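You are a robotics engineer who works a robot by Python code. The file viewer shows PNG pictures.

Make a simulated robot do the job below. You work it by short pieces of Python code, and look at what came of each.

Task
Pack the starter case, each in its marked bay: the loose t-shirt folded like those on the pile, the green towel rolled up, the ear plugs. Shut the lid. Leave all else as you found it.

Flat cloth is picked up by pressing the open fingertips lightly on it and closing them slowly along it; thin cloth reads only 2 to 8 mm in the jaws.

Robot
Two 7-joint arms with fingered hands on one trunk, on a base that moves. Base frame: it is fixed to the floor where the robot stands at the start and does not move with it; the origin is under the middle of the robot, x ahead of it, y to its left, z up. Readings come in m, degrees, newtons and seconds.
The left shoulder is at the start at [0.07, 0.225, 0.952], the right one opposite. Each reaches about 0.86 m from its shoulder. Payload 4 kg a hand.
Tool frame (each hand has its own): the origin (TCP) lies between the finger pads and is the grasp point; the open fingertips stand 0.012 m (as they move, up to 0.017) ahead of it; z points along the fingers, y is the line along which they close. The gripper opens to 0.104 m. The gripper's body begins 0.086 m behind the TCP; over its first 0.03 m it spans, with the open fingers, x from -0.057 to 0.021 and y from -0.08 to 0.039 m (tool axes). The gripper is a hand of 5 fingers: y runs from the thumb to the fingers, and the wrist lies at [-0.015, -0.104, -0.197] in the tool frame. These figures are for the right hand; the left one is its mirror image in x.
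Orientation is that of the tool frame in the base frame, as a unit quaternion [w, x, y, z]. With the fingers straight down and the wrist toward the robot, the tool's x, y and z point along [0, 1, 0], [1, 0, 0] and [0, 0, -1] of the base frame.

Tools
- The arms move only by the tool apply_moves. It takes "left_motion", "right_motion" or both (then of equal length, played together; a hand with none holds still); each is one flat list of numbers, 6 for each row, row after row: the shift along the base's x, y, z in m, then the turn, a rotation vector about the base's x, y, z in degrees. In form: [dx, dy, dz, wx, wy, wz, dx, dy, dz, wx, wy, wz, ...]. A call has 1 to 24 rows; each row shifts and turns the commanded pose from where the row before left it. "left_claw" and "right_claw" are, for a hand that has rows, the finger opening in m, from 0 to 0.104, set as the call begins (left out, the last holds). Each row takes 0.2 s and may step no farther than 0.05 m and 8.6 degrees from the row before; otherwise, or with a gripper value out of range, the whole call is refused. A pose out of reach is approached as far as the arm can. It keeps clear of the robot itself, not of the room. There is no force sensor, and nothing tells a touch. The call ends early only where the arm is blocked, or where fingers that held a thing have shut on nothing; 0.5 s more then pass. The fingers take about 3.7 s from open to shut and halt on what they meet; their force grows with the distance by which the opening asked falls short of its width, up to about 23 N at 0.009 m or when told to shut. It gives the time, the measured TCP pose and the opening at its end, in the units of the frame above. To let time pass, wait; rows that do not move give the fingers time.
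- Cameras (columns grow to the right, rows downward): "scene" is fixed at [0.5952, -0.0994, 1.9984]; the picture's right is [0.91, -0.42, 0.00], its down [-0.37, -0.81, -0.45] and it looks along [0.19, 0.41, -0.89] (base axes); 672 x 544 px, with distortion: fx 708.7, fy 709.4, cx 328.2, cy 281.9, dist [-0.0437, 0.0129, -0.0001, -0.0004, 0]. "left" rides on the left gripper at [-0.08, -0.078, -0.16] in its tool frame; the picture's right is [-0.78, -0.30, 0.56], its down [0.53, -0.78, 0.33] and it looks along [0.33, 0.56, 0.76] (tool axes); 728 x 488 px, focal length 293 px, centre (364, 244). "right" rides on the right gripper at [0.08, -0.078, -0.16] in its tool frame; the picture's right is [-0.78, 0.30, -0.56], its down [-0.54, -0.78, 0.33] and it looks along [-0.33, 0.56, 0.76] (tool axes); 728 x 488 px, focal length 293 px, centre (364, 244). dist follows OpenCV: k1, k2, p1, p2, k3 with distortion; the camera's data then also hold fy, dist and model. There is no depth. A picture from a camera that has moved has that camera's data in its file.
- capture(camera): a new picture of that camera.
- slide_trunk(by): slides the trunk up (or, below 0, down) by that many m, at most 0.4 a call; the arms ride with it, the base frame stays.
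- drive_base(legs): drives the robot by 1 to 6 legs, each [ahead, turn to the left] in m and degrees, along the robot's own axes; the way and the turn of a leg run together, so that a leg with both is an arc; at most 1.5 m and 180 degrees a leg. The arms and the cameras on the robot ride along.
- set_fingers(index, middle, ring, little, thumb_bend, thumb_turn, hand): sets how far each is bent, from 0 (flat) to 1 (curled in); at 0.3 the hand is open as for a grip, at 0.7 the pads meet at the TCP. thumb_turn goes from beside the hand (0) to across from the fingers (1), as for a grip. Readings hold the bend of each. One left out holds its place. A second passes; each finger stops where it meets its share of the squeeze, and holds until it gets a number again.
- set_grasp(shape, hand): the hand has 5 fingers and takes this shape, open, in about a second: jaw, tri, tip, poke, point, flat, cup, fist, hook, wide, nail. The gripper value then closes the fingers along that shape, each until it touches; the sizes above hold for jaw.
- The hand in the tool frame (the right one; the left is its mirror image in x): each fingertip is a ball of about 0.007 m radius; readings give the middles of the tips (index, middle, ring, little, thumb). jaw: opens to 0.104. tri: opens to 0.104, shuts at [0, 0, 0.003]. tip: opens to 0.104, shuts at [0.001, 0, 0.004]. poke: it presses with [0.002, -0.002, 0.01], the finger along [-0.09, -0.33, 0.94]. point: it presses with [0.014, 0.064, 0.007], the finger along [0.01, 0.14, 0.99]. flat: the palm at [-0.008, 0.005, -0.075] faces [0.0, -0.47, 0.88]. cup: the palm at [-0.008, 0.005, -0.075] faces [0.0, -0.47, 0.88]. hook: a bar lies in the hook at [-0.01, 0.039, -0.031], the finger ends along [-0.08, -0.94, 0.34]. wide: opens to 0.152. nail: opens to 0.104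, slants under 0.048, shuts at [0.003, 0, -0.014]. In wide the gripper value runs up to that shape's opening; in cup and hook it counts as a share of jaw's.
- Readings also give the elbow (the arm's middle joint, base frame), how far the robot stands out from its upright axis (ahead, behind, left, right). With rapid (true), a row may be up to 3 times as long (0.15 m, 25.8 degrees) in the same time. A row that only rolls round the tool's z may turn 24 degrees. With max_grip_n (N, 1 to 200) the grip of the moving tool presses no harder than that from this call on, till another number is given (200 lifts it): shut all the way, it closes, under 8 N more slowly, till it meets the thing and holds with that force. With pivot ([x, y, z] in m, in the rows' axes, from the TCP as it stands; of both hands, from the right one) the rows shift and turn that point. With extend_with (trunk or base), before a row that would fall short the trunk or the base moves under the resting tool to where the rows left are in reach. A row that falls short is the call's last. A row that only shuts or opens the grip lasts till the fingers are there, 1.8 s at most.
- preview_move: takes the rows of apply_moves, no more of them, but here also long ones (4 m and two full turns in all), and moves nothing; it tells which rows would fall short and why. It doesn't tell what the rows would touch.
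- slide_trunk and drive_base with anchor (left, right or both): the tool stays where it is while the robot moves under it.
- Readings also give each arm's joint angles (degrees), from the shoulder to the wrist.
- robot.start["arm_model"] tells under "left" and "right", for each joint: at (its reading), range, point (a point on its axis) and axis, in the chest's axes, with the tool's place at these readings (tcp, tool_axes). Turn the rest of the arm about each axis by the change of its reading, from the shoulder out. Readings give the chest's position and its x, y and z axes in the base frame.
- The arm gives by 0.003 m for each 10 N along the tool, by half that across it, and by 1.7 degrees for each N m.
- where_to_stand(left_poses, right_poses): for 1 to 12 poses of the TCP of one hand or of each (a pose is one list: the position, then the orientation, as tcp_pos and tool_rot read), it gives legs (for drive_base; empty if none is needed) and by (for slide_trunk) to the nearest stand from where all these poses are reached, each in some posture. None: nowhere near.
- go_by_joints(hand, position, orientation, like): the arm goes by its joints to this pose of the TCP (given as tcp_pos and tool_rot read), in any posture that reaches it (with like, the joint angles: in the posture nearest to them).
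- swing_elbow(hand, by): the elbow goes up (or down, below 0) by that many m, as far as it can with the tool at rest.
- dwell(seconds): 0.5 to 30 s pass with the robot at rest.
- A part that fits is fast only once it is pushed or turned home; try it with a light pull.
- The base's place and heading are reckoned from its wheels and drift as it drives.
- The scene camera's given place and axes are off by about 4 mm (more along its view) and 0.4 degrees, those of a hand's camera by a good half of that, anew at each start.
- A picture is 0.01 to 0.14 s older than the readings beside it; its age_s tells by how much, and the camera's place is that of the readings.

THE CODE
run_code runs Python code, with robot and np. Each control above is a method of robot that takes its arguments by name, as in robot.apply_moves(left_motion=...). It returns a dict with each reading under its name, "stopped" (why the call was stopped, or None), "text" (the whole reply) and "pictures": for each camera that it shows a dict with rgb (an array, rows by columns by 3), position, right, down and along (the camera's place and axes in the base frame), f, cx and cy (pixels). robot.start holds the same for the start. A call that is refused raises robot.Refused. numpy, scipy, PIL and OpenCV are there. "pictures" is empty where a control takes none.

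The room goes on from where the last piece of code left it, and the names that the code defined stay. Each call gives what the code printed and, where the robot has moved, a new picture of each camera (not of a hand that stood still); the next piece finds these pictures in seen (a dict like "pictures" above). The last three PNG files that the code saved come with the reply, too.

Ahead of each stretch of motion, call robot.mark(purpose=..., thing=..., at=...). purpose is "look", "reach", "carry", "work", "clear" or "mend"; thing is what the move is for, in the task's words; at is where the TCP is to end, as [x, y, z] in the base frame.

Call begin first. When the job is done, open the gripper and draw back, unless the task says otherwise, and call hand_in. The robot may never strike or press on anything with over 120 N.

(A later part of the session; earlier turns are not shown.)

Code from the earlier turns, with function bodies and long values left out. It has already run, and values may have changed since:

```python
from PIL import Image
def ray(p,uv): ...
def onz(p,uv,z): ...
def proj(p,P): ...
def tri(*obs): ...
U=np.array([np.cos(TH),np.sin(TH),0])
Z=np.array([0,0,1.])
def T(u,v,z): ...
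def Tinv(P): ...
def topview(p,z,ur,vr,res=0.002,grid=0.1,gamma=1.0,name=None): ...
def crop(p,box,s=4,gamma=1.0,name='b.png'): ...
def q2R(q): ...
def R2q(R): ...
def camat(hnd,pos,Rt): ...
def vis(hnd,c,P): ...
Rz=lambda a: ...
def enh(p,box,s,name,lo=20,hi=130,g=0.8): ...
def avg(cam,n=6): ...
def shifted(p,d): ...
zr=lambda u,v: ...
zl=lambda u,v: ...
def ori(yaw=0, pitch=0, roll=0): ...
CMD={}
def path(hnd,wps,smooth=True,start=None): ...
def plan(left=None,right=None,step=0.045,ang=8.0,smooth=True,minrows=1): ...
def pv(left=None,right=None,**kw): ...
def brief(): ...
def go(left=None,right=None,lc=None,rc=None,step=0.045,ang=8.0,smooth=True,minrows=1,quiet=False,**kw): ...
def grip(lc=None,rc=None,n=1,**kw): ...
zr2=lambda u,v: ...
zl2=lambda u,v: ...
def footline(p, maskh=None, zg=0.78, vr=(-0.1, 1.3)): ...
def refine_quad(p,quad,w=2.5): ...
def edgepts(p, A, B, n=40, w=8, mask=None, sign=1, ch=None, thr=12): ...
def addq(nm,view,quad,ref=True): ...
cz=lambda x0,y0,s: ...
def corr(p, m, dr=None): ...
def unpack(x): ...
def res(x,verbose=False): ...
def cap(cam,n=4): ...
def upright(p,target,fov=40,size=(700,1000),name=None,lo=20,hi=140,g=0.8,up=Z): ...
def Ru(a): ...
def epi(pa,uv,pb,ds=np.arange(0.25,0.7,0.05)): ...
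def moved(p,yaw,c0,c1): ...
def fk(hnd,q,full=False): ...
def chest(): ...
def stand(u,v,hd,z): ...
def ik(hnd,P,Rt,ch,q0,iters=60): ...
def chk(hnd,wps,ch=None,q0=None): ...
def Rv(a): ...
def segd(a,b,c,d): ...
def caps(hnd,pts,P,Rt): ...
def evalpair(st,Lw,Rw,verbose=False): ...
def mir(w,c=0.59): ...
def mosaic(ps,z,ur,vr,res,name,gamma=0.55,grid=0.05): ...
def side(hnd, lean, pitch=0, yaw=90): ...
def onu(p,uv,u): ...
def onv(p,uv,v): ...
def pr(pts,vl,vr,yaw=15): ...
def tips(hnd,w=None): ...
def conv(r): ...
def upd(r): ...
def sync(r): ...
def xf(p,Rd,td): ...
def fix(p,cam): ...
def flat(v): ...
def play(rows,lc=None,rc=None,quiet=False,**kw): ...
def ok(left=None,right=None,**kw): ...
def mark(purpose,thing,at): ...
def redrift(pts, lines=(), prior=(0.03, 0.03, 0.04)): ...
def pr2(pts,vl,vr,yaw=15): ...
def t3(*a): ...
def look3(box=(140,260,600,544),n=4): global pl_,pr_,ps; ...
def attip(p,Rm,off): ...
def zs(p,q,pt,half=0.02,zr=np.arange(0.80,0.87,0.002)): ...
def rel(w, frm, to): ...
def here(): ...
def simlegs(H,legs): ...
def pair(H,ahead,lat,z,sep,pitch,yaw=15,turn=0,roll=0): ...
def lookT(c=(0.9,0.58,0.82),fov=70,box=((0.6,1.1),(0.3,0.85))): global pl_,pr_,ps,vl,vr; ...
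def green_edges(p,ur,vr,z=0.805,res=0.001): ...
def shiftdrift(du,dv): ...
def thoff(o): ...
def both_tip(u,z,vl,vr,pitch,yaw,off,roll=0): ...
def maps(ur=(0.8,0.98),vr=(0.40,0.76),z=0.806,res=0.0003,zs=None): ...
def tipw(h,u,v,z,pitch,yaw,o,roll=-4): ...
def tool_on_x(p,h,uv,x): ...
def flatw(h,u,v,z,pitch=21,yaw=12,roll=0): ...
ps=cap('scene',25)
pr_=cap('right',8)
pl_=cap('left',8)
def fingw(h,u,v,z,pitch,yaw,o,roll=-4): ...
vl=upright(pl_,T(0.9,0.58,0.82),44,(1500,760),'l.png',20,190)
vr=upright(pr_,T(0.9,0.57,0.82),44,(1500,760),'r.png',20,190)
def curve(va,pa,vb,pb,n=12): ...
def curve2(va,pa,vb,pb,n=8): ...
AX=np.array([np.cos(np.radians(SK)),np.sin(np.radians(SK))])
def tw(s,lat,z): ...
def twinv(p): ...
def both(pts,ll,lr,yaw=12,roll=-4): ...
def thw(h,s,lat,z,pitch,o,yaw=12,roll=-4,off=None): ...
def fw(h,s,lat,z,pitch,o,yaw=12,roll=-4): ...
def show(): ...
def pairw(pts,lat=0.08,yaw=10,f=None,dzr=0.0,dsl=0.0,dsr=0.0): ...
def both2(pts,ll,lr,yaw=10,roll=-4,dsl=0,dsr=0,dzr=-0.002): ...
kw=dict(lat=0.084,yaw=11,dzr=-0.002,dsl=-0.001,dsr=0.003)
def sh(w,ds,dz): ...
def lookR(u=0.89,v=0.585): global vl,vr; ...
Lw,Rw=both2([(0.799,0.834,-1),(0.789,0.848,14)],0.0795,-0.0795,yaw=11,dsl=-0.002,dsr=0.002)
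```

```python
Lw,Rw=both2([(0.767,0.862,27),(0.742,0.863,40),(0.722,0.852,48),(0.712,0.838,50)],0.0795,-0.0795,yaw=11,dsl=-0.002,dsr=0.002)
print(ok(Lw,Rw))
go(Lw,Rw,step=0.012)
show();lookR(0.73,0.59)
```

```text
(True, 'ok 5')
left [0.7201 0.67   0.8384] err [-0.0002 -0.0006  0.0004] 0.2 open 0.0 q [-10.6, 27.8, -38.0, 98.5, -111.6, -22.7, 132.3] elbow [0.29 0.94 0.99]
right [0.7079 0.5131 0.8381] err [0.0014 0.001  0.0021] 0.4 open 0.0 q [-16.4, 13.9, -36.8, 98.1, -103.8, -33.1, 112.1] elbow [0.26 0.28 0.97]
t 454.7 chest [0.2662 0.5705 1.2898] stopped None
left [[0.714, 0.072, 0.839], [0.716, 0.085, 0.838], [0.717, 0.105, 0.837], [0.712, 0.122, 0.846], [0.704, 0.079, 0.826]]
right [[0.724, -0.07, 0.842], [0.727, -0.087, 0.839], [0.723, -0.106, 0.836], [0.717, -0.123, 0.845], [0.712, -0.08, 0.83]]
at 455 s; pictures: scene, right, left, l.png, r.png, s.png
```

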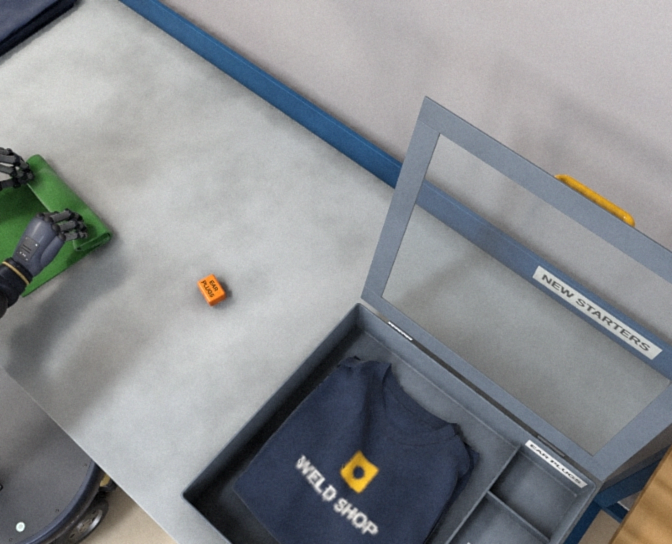

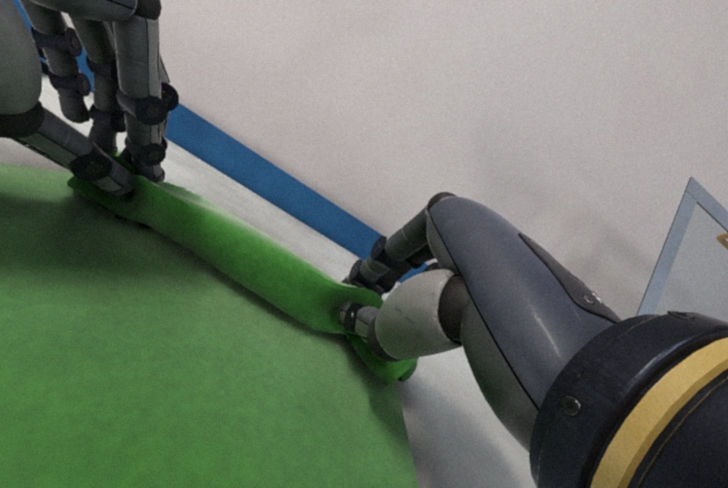

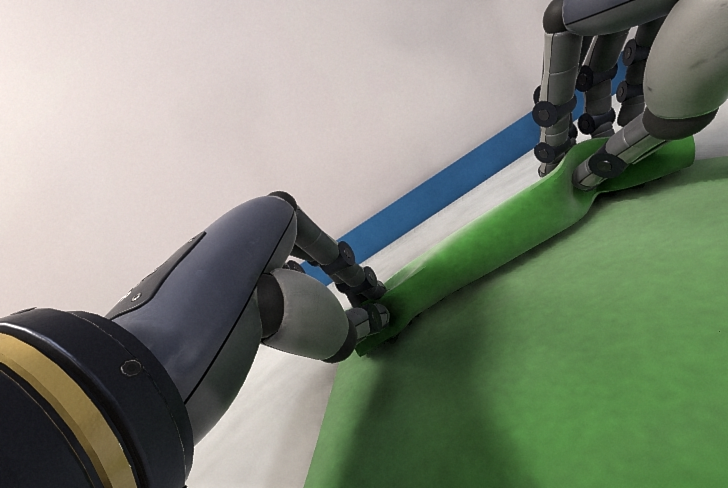

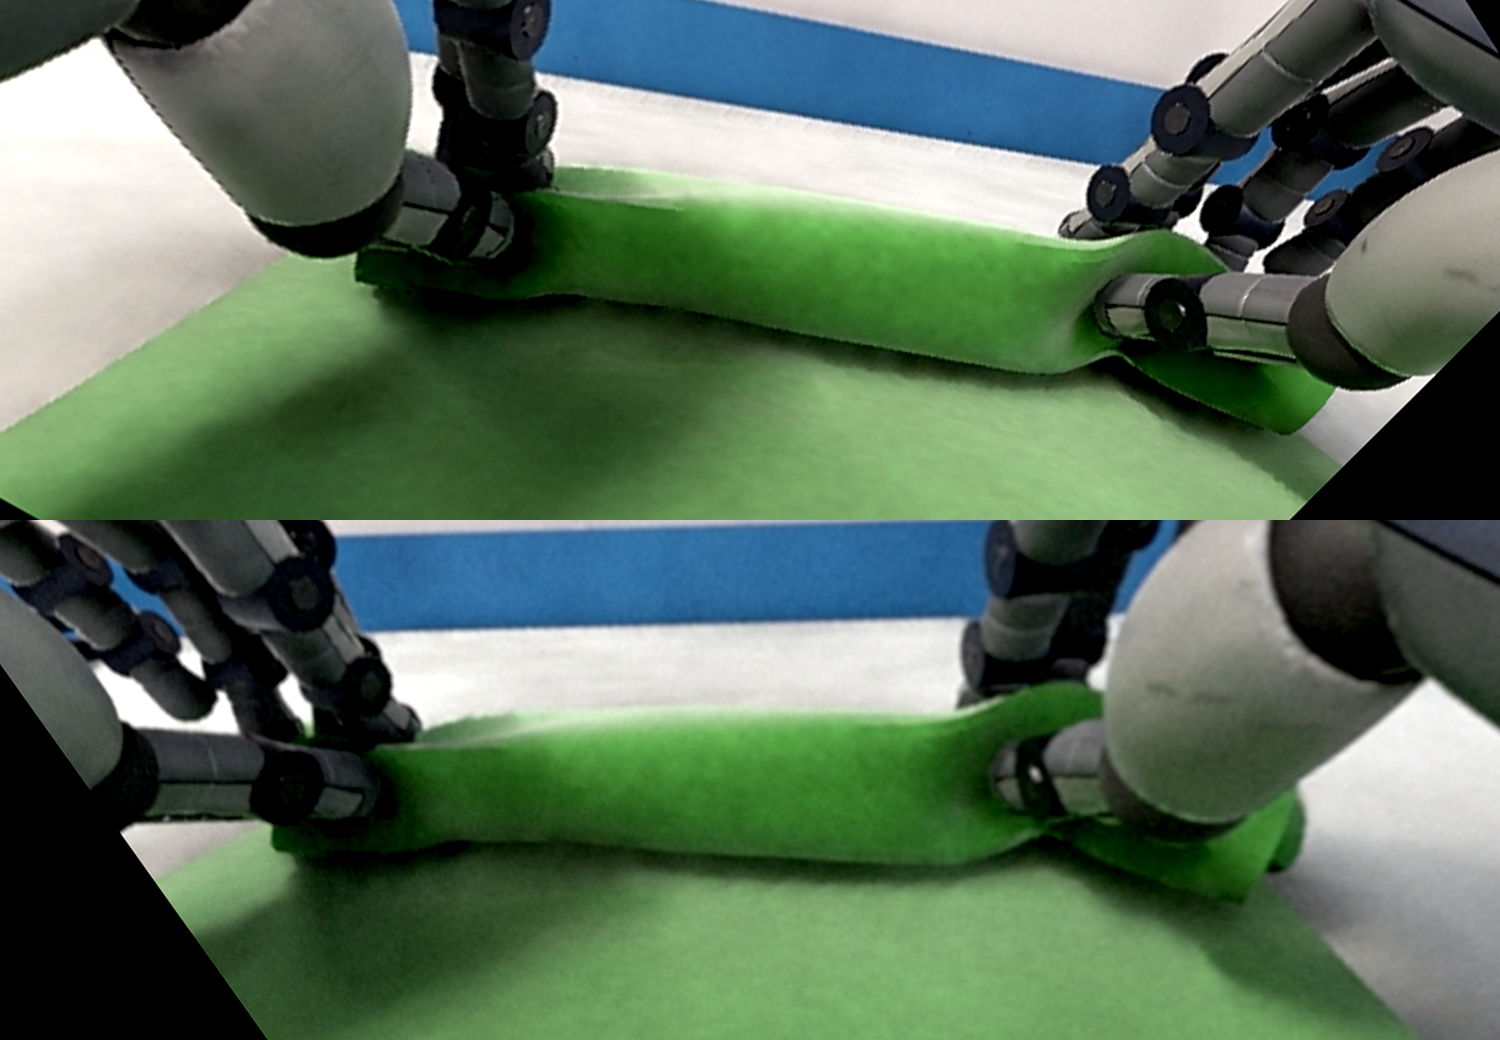

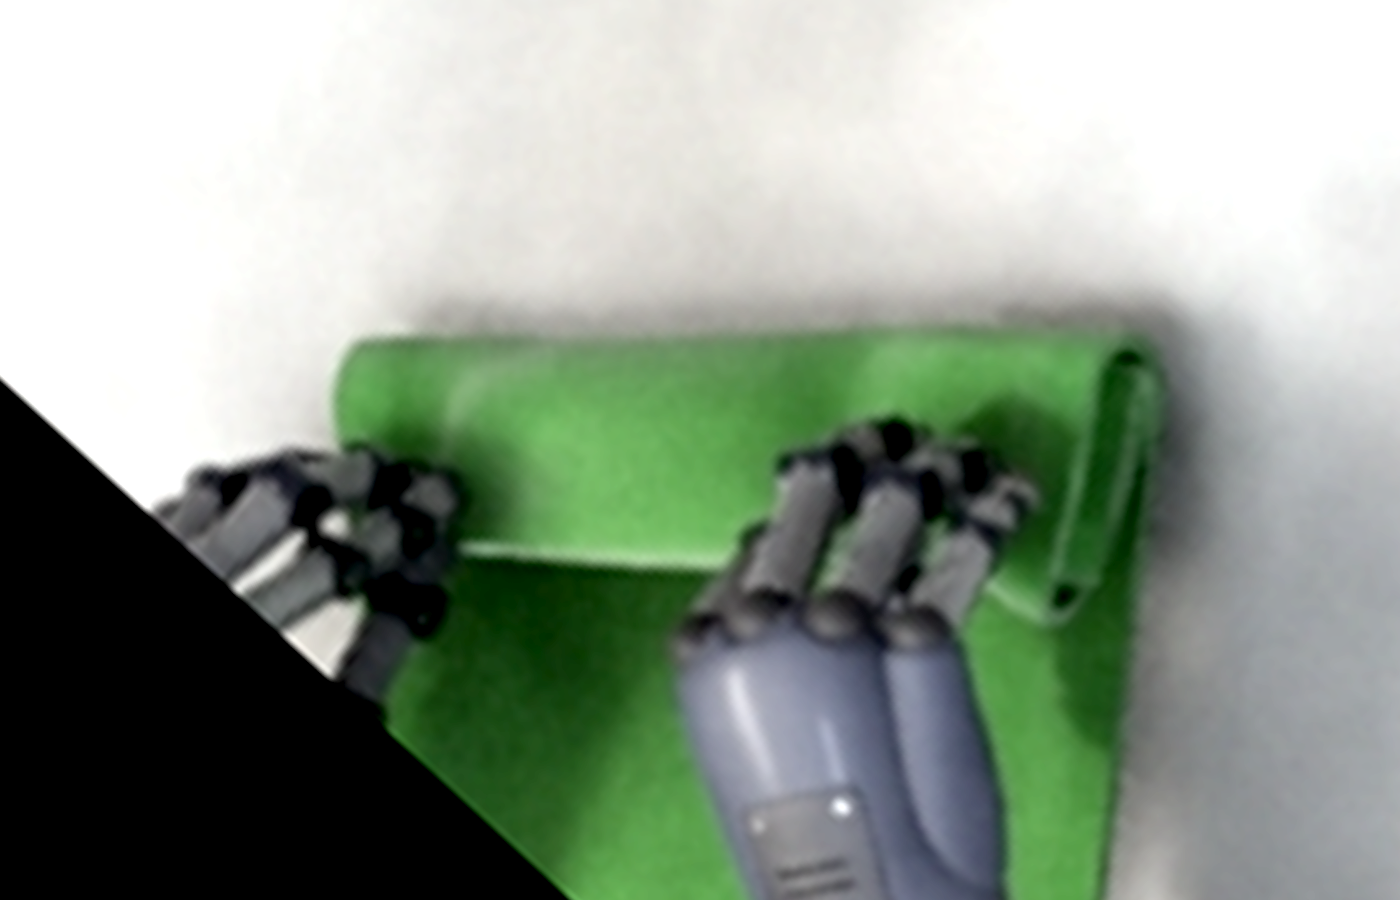

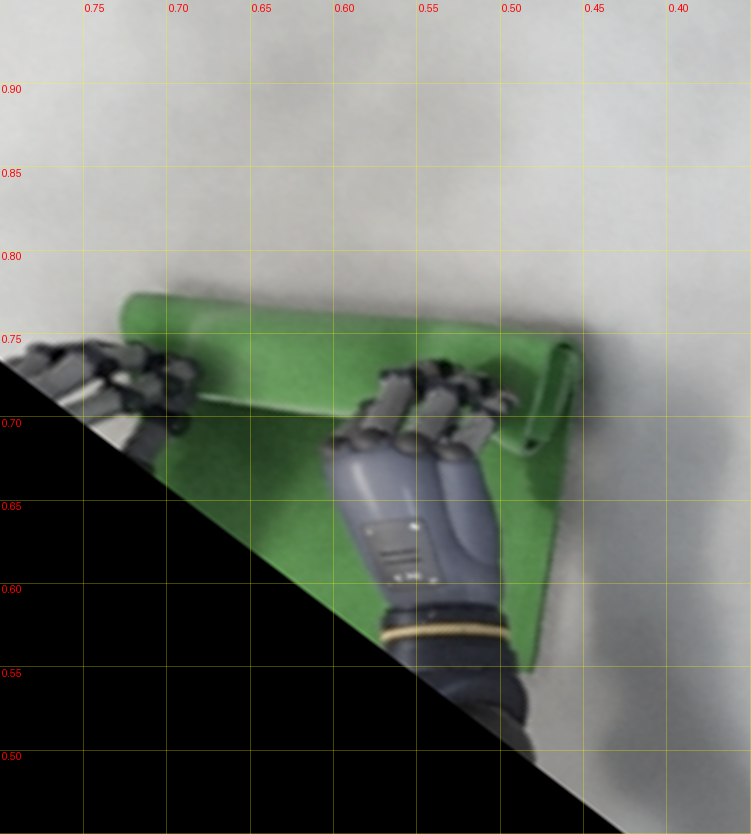

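```python
Lw,Rw=both2([(0.705,0.828,50)],0.0795,-0.0795,yaw=11,dsl=-0.002,dsr=0.002)
go(Lw,Rw,step=0.007,quiet=True);show()
kw=dict(lat=0.082,yaw=11,dzr=-0.001,dsl=-0.002,dsr=0.004)
Lw,Rw=pairw([(0.698,0.818,42,0.010),(0.696,0.818,32,0.022),(0.693,0.8185,22,0.034)],**kw)
print(ok(Lw,Rw))
mark('clear','green towel',tw(0.72,0.08,0.83))
go(Lw,Rw,lc=0.036,rc=0.036,minrows=7)
show();lookR(0.72,0.59)
```

```text
left [[0.706, 0.073, 0.83], [0.709, 0.086, 0.829], [0.71, 0.106, 0.828], [0.706, 0.124, 0.837], [0.696, 0.08, 0.818]]
right [[0.716, -0.069, 0.833], [0.72, -0.086, 0.83], [0.716, -0.106, 0.827], [0.709, -0.122, 0.836], [0.705, -0.079, 0.821]]
(True, 'ok 4')
left [0.7223 0.6693 0.8305] err [-0.      0.0004  0.    ] 0.1 open 0.0359 q [8.4, 38.3, -54.1, 110.5, -18.6, -39.3, 62.6] elbow [0.38 0.99 1.02]
right [0.7119 0.5139 0.8316] err [0.0009 0.0008 0.0021] 0.1 open 0.0357 q [-9.1, 14.8, -36.6, 110.8, -32.2, -46.8, 50.4] elbow [0.31 0.27 0.97]
t 457.9 chest [0.2659 0.571  1.2894] stopped None
left [[0.735, 0.068, 0.836], [0.738, 0.084, 0.835], [0.741, 0.1, 0.837], [0.743, 0.116, 0.85], [0.689, 0.083, 0.817]]
right [[0.742, -0.066, 0.837], [0.746, -0.082, 0.837], [0.748, -0.1, 0.839], [0.748, -0.116, 0.85], [0.697, -0.083, 0.819]]
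at 458 s; pictures: scene, right, left, l.png, r.png, s.png
```

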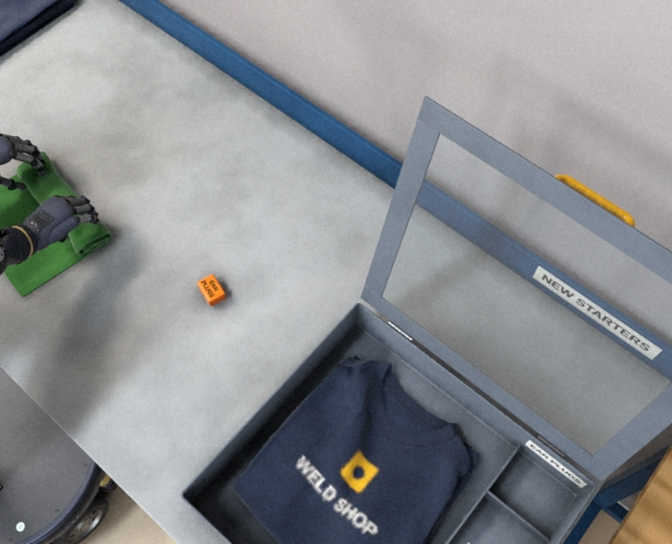

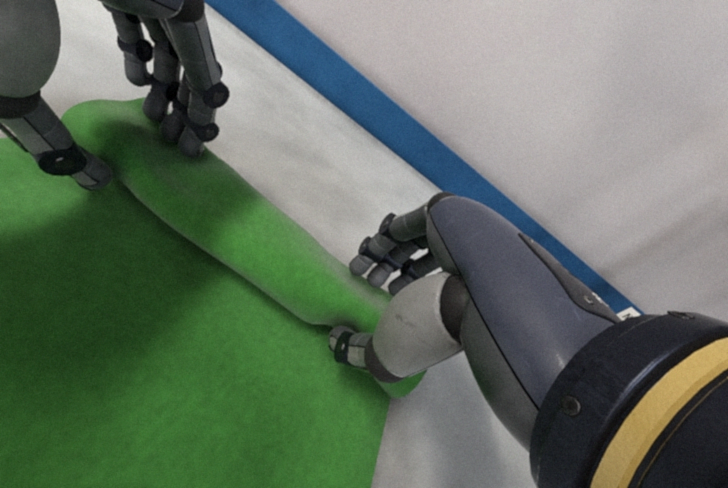

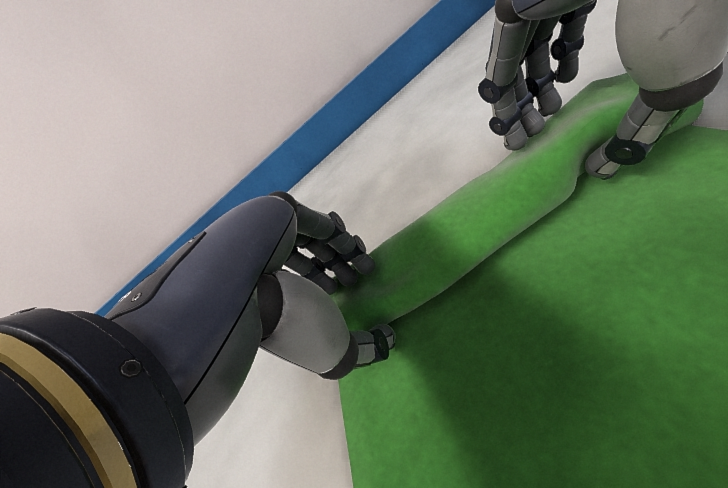

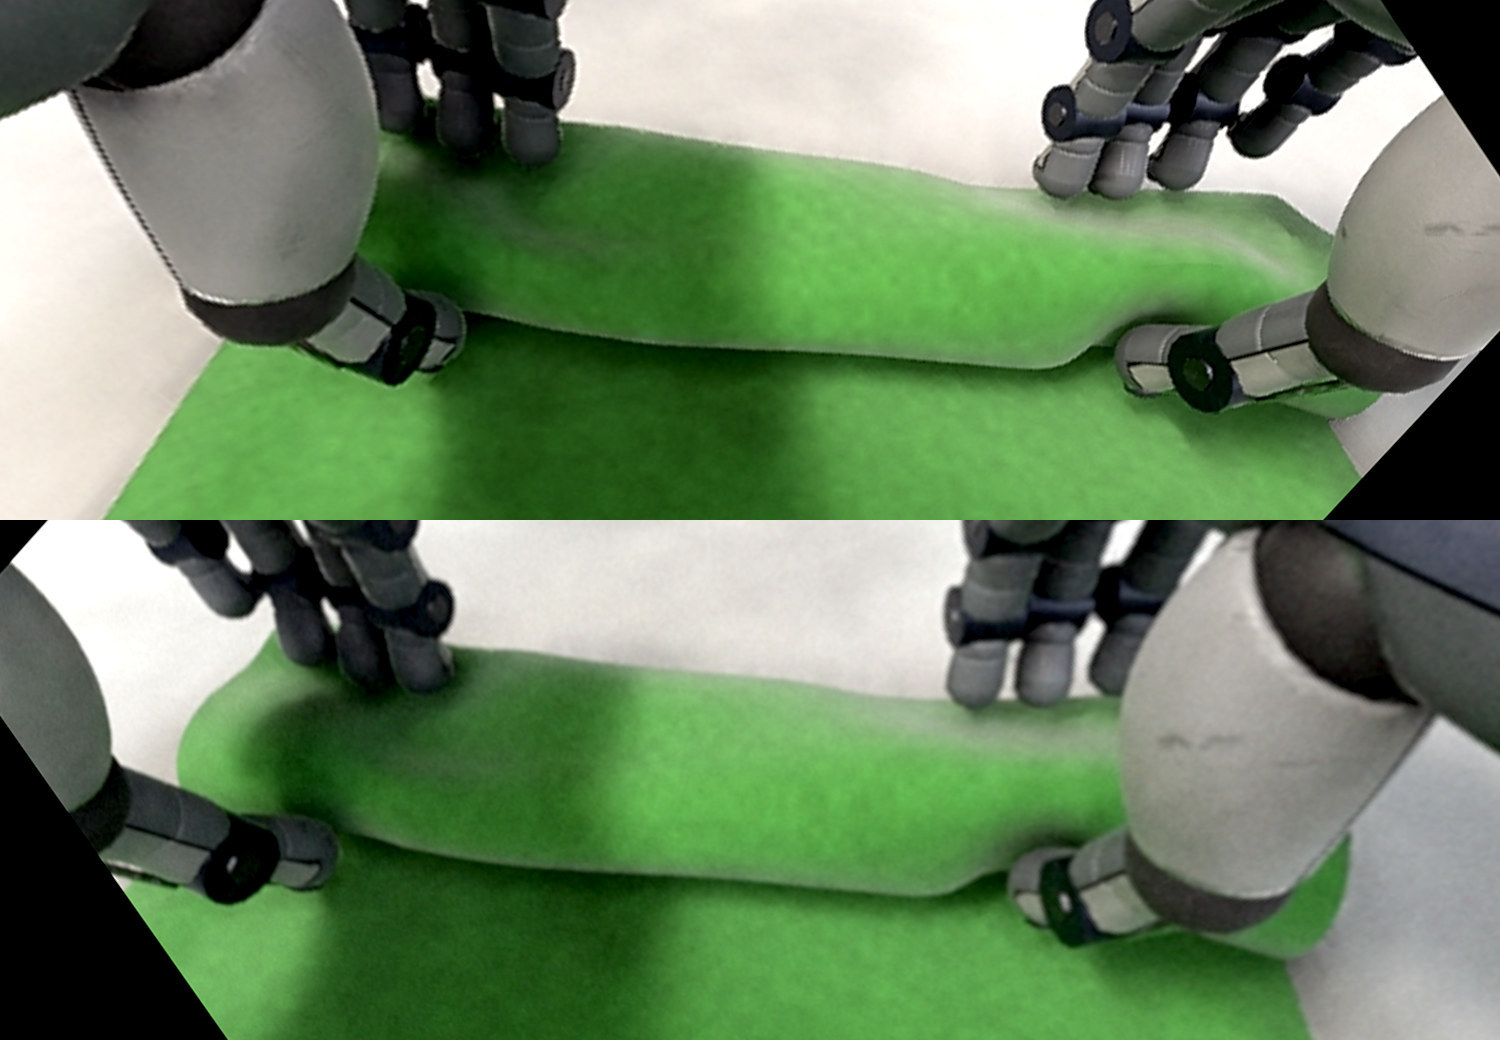

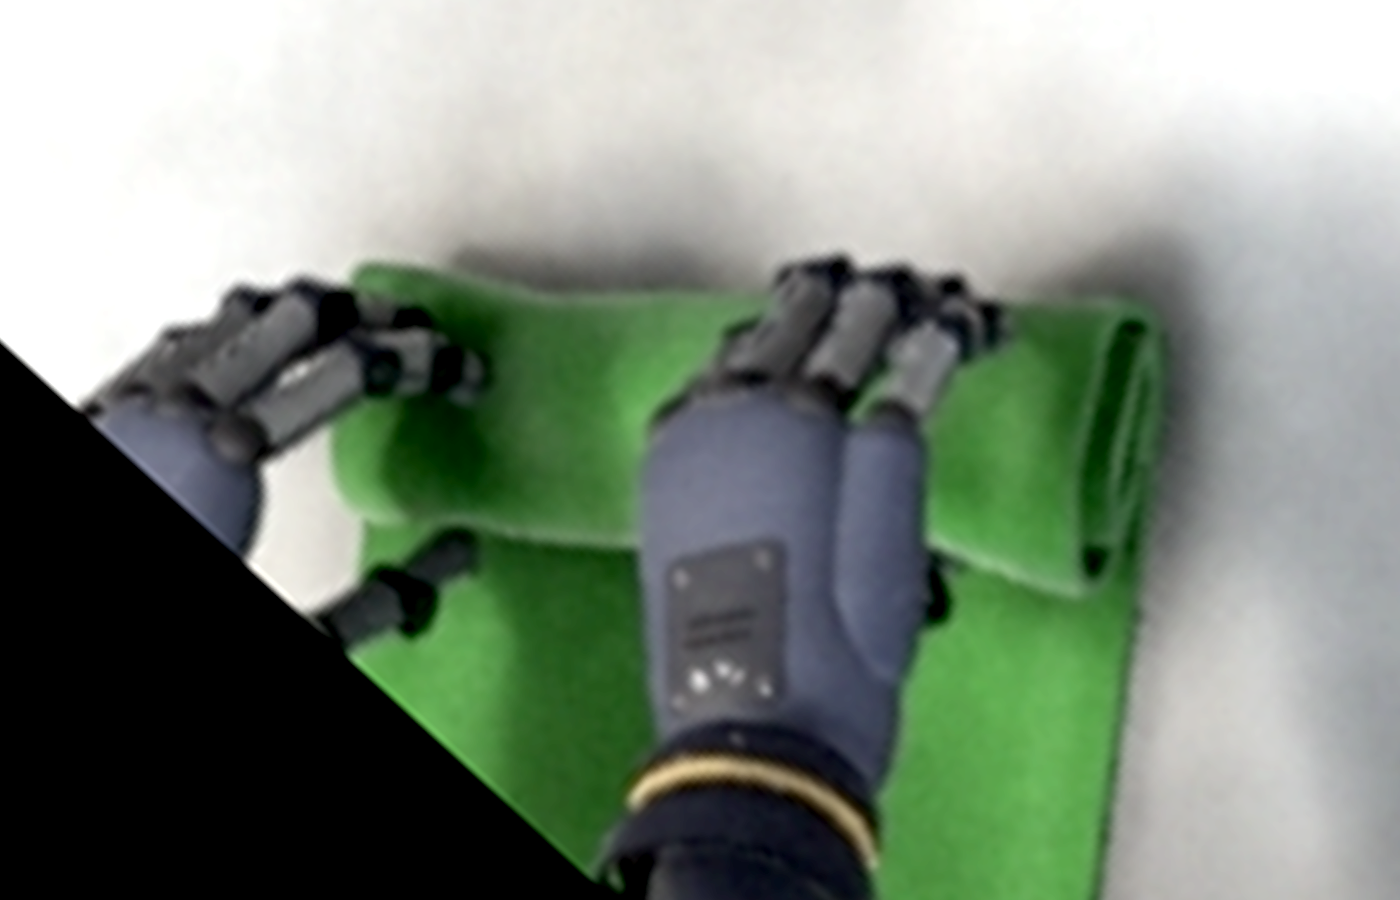

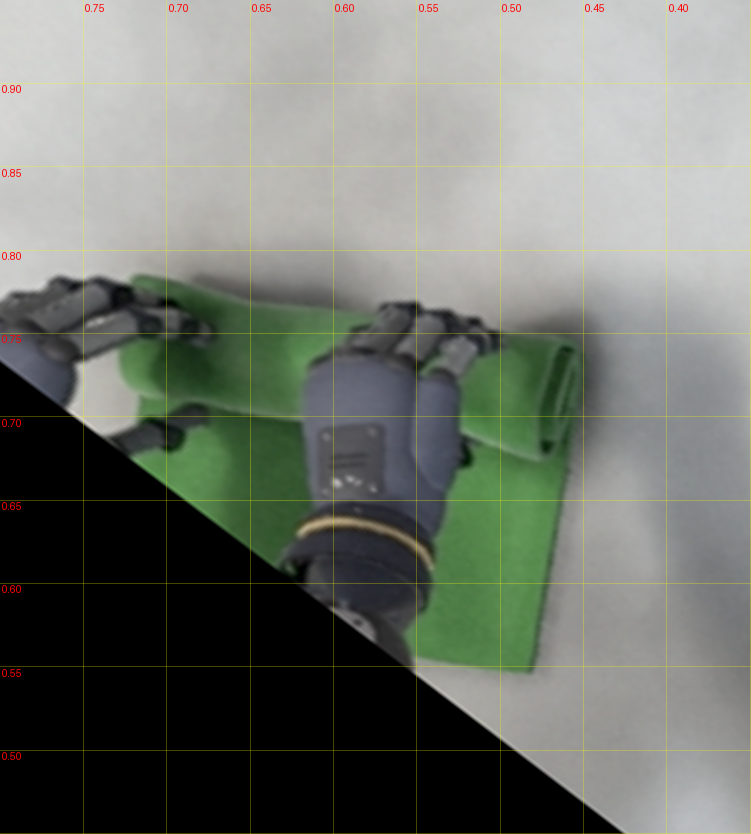

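```python
kw=dict(lat=0.084,yaw=11,dzr=-0.002,dsl=0.0,dsr=0.002)
Lw,Rw=pairw([(0.688,0.832,19,0.036),(0.695,0.851,9,0.036),(0.727,0.856,-11,0.036)],**kw)
print(ok(Lw,Rw))
mark('reach','green towel',tw(0.75,0.08,0.818))
go(Lw,Rw,step=0.018)
show();lookR(0.73,0.59);maps((0.65,0.81),(0.43,0.75),z=0.818,zs=0.818)
```

```text
(True, 'ok 5')
left [0.7618 0.6651 0.8539] err [-0.0003 -0.0007 -0.0002] 0.3 open 0.0359 q [38.0, 31.4, -61.4, 99.3, 34.0, -70.1, 41.2] elbow [0.52 0.96 1.07]
right [0.7478 0.5086 0.854 ] err [0.0013 0.0007 0.0019] 0.2 open 0.0354 q [16.7, 12.2, -34.7, 102.8, 8.7, -85.6, 35.1] elbow [0.45 0.29 0.98]
t 460.5 chest [0.2668 0.5706 1.2895] stopped None
left [[0.774, 0.068, 0.845], [0.778, 0.084, 0.844], [0.781, 0.1, 0.846], [0.789, 0.115, 0.858], [0.726, 0.084, 0.856]]
right [[0.778, -0.068, 0.846], [0.781, -0.083, 0.844], [0.784, -0.102, 0.847], [0.791, -0.116, 0.858], [0.73, -0.084, 0.856]]
at 461 s; pictures: scene, right, left, l.png, r.png, s.png
```

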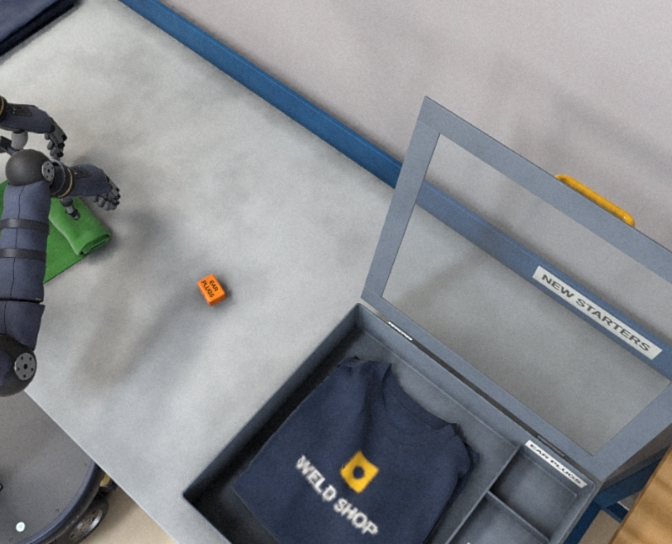

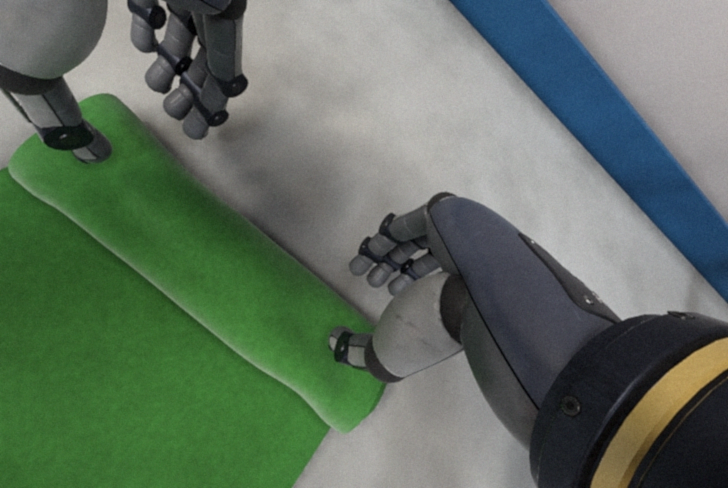

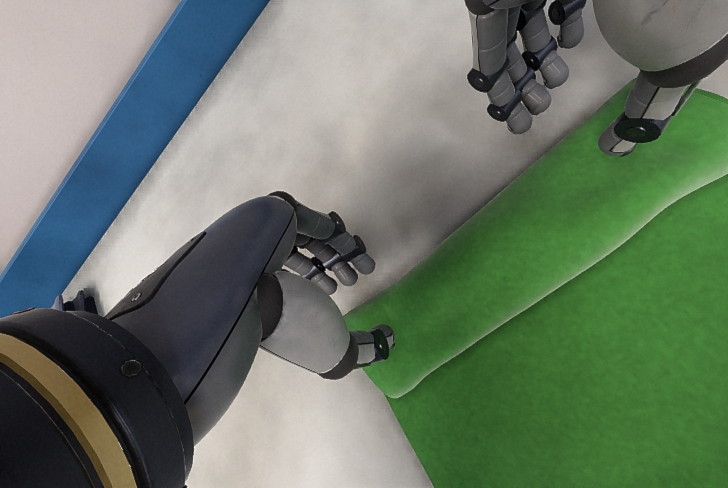

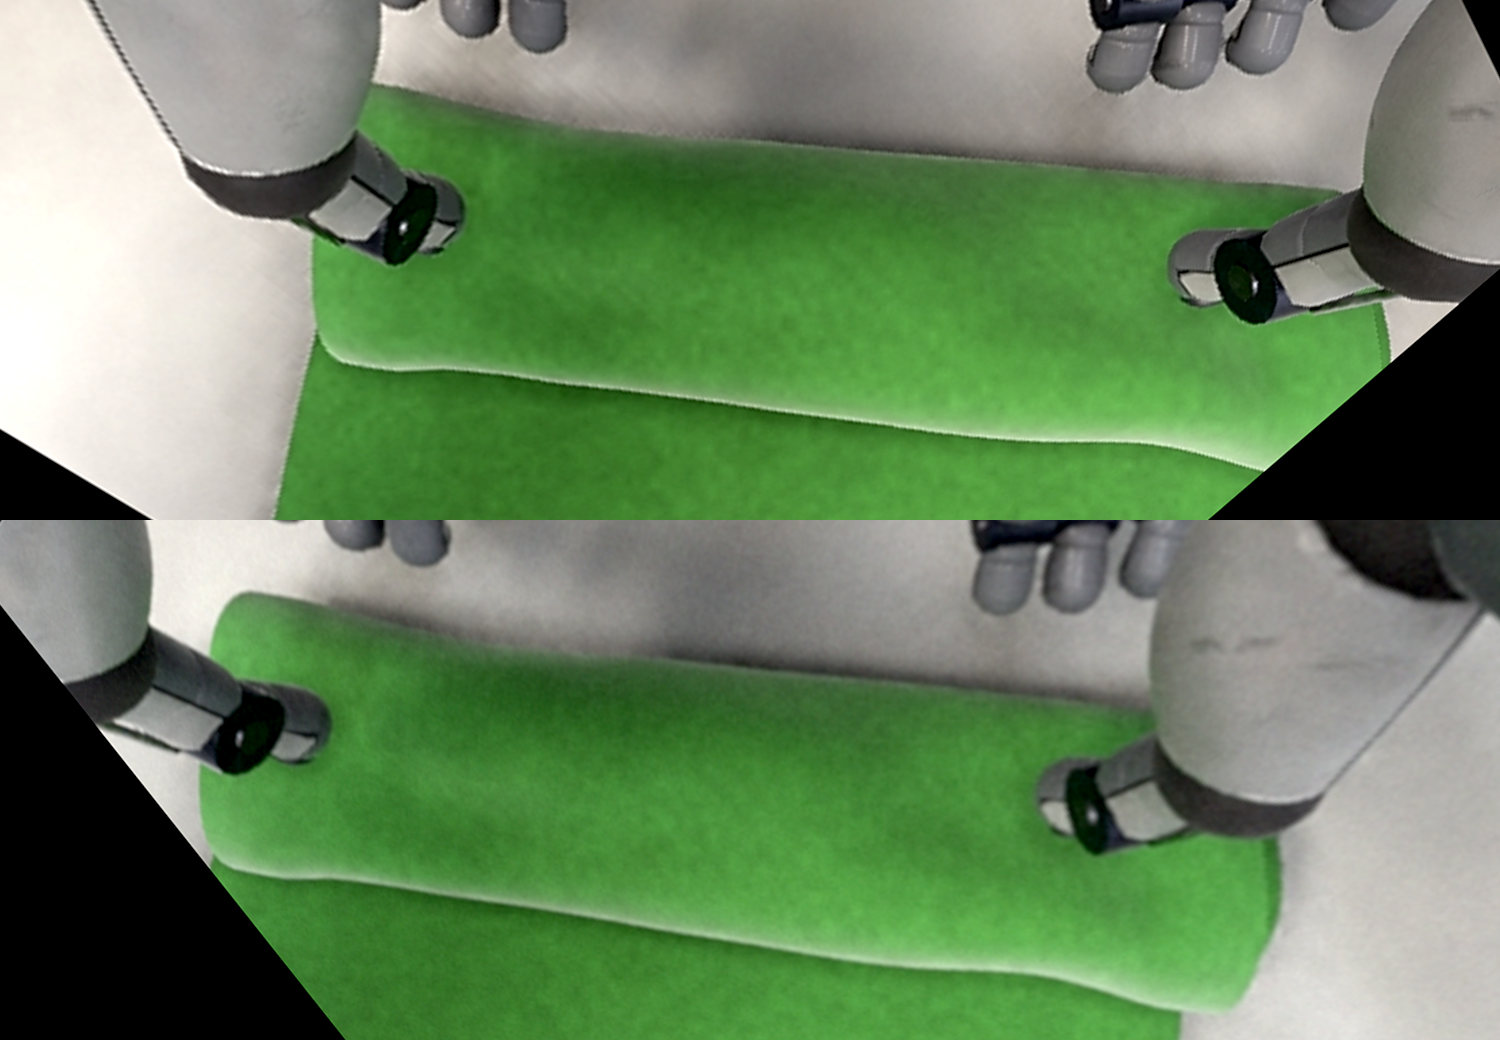

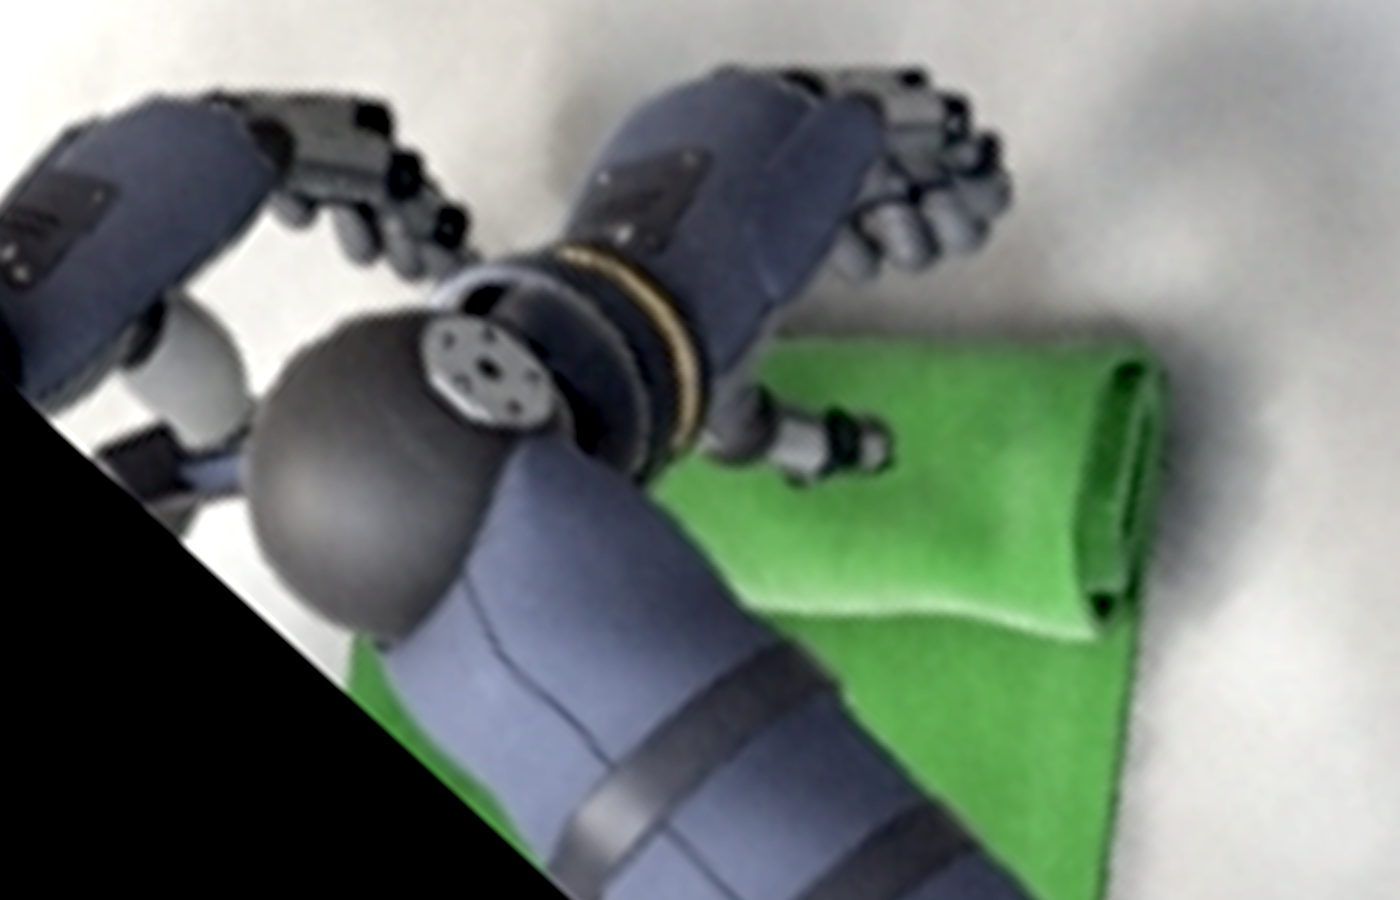

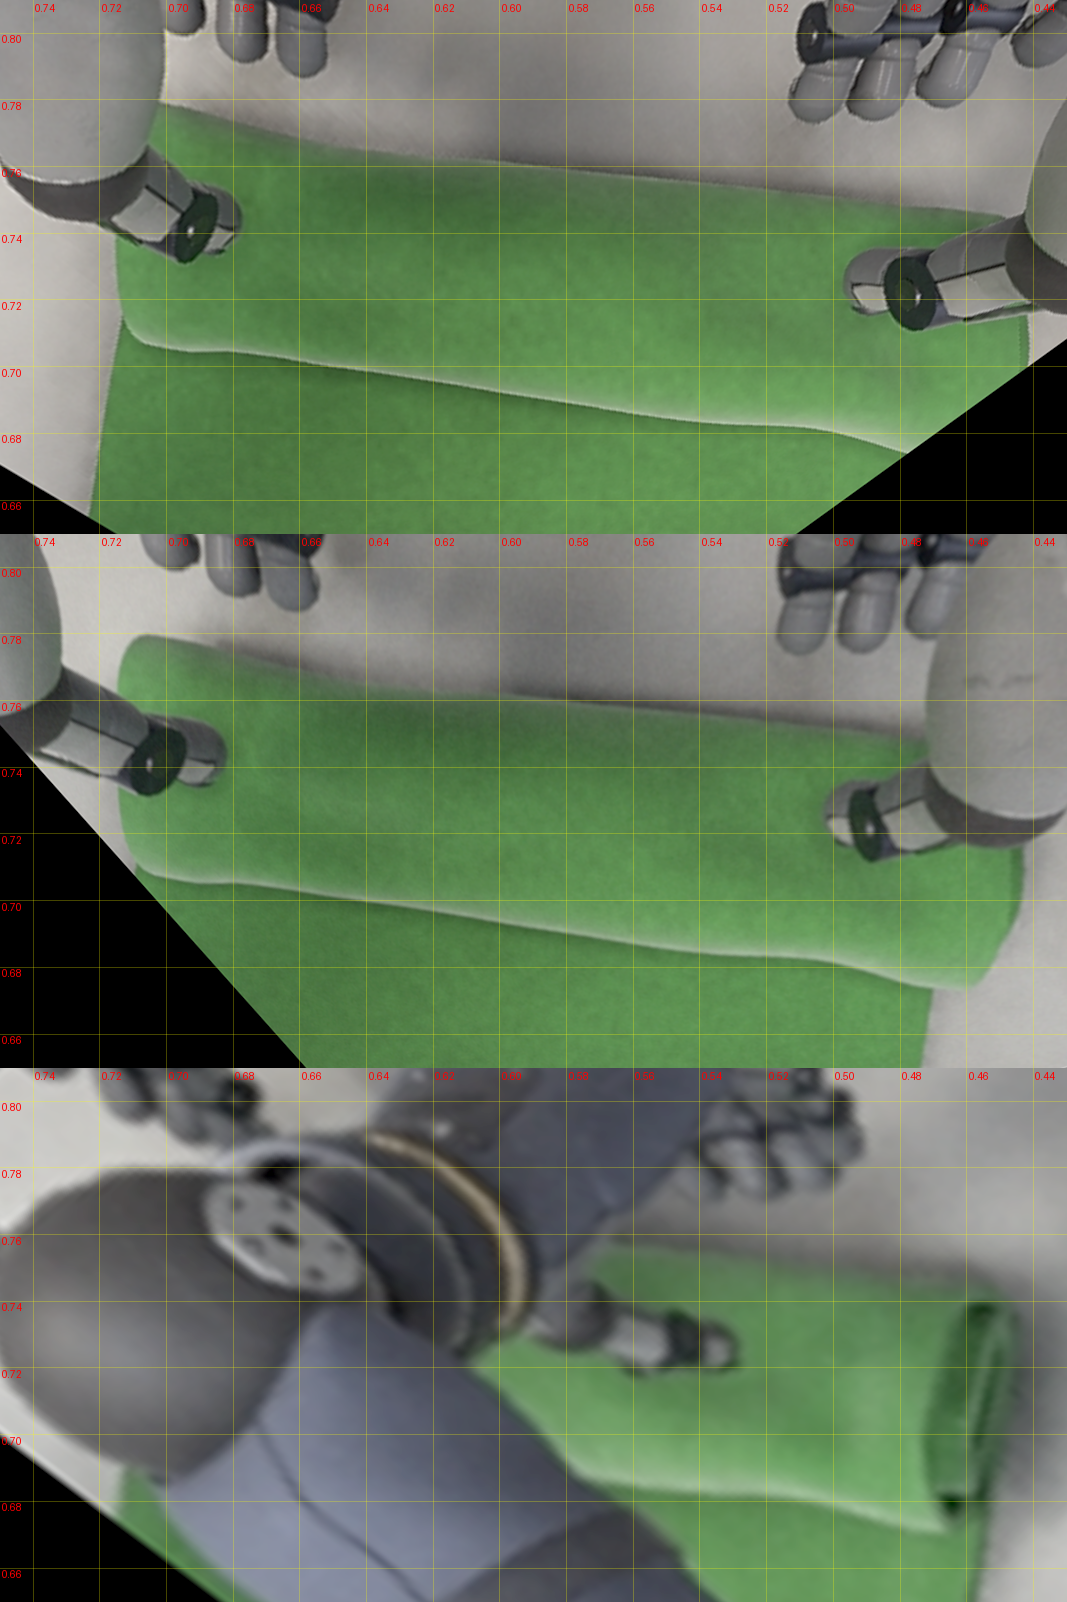

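```python
arc=[(0.748,0.838,-4),(0.738,0.854,12),(0.715,0.867,27),(0.688,0.868,40),(0.662,0.856,48),(0.648,0.840,50),(0.641,0.829,50)]
print(ok(*both2(arc,0.0795,-0.0795,yaw=11)))
print(ok(*both2([(s-0.07,z,p) for s,z,p in arc],0.0795,-0.0795,yaw=11)))
kw=dict(lat=0.084,yaw=11,dzr=-0.002,dsl=0.001,dsr=-0.001)
Lw,Rw=pairw([(0.722,0.842,-14,0.036),(0.7215,0.8245,-14,0.036)],**kw)
print(ok(Lw,Rw))
go(Lw,Rw,step=0.010,quiet=True);show()
Lw=sh(Lw,0.007,0.0005);Rw=sh(Rw,0.007,0.0005)
go(Lw,Rw,lc=0.0,rc=0.0,minrows=7,quiet=True)
grip(0.0,0.0,n=1)
show();lookR(0.73,0.59)
```

```text
(True, 'ok 9')
(True, 'ok 10')
(True, 'ok 1')
left [[0.77, 0.068, 0.811], [0.772, 0.085, 0.811], [0.776, 0.1, 0.813], [0.785, 0.114, 0.824], [0.722, 0.083, 0.824]]
right [[0.768, -0.069, 0.812], [0.77, -0.084, 0.811], [0.774, -0.102, 0.813], [0.781, -0.116, 0.824], [0.72, -0.084, 0.825]]
left [0.7637 0.6643 0.8226] err [-0.0009 -0.0012  0.0009] 0.3 open 0.0 q [37.4, 28.8, -62.3, 92.7, 34.6, -67.9, 38.9] elbow [0.52 0.94 1.06]
right [0.7444 0.5091 0.8226] err [-0.0005  0.001   0.0029] 0.2 open 0.0 q [17.0, 12.4, -36.3, 97.3, 10.0, -82.5, 35.8] elbow [0.45 0.29 0.98]
t 465.4 chest [0.266  0.5708 1.29  ] stopped None
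left [[0.755, 0.071, 0.817], [0.757, 0.09, 0.816], [0.758, 0.105, 0.819], [0.767, 0.119, 0.831], [0.734, 0.08, 0.823]]
right [[0.753, -0.07, 0.817], [0.757, -0.088, 0.816], [0.757, -0.105, 0.82], [0.764, -0.12, 0.831], [0.737, -0.079, 0.822]]
at 465 s; pictures: scene, right, left, l.png, r.png, s.png
```

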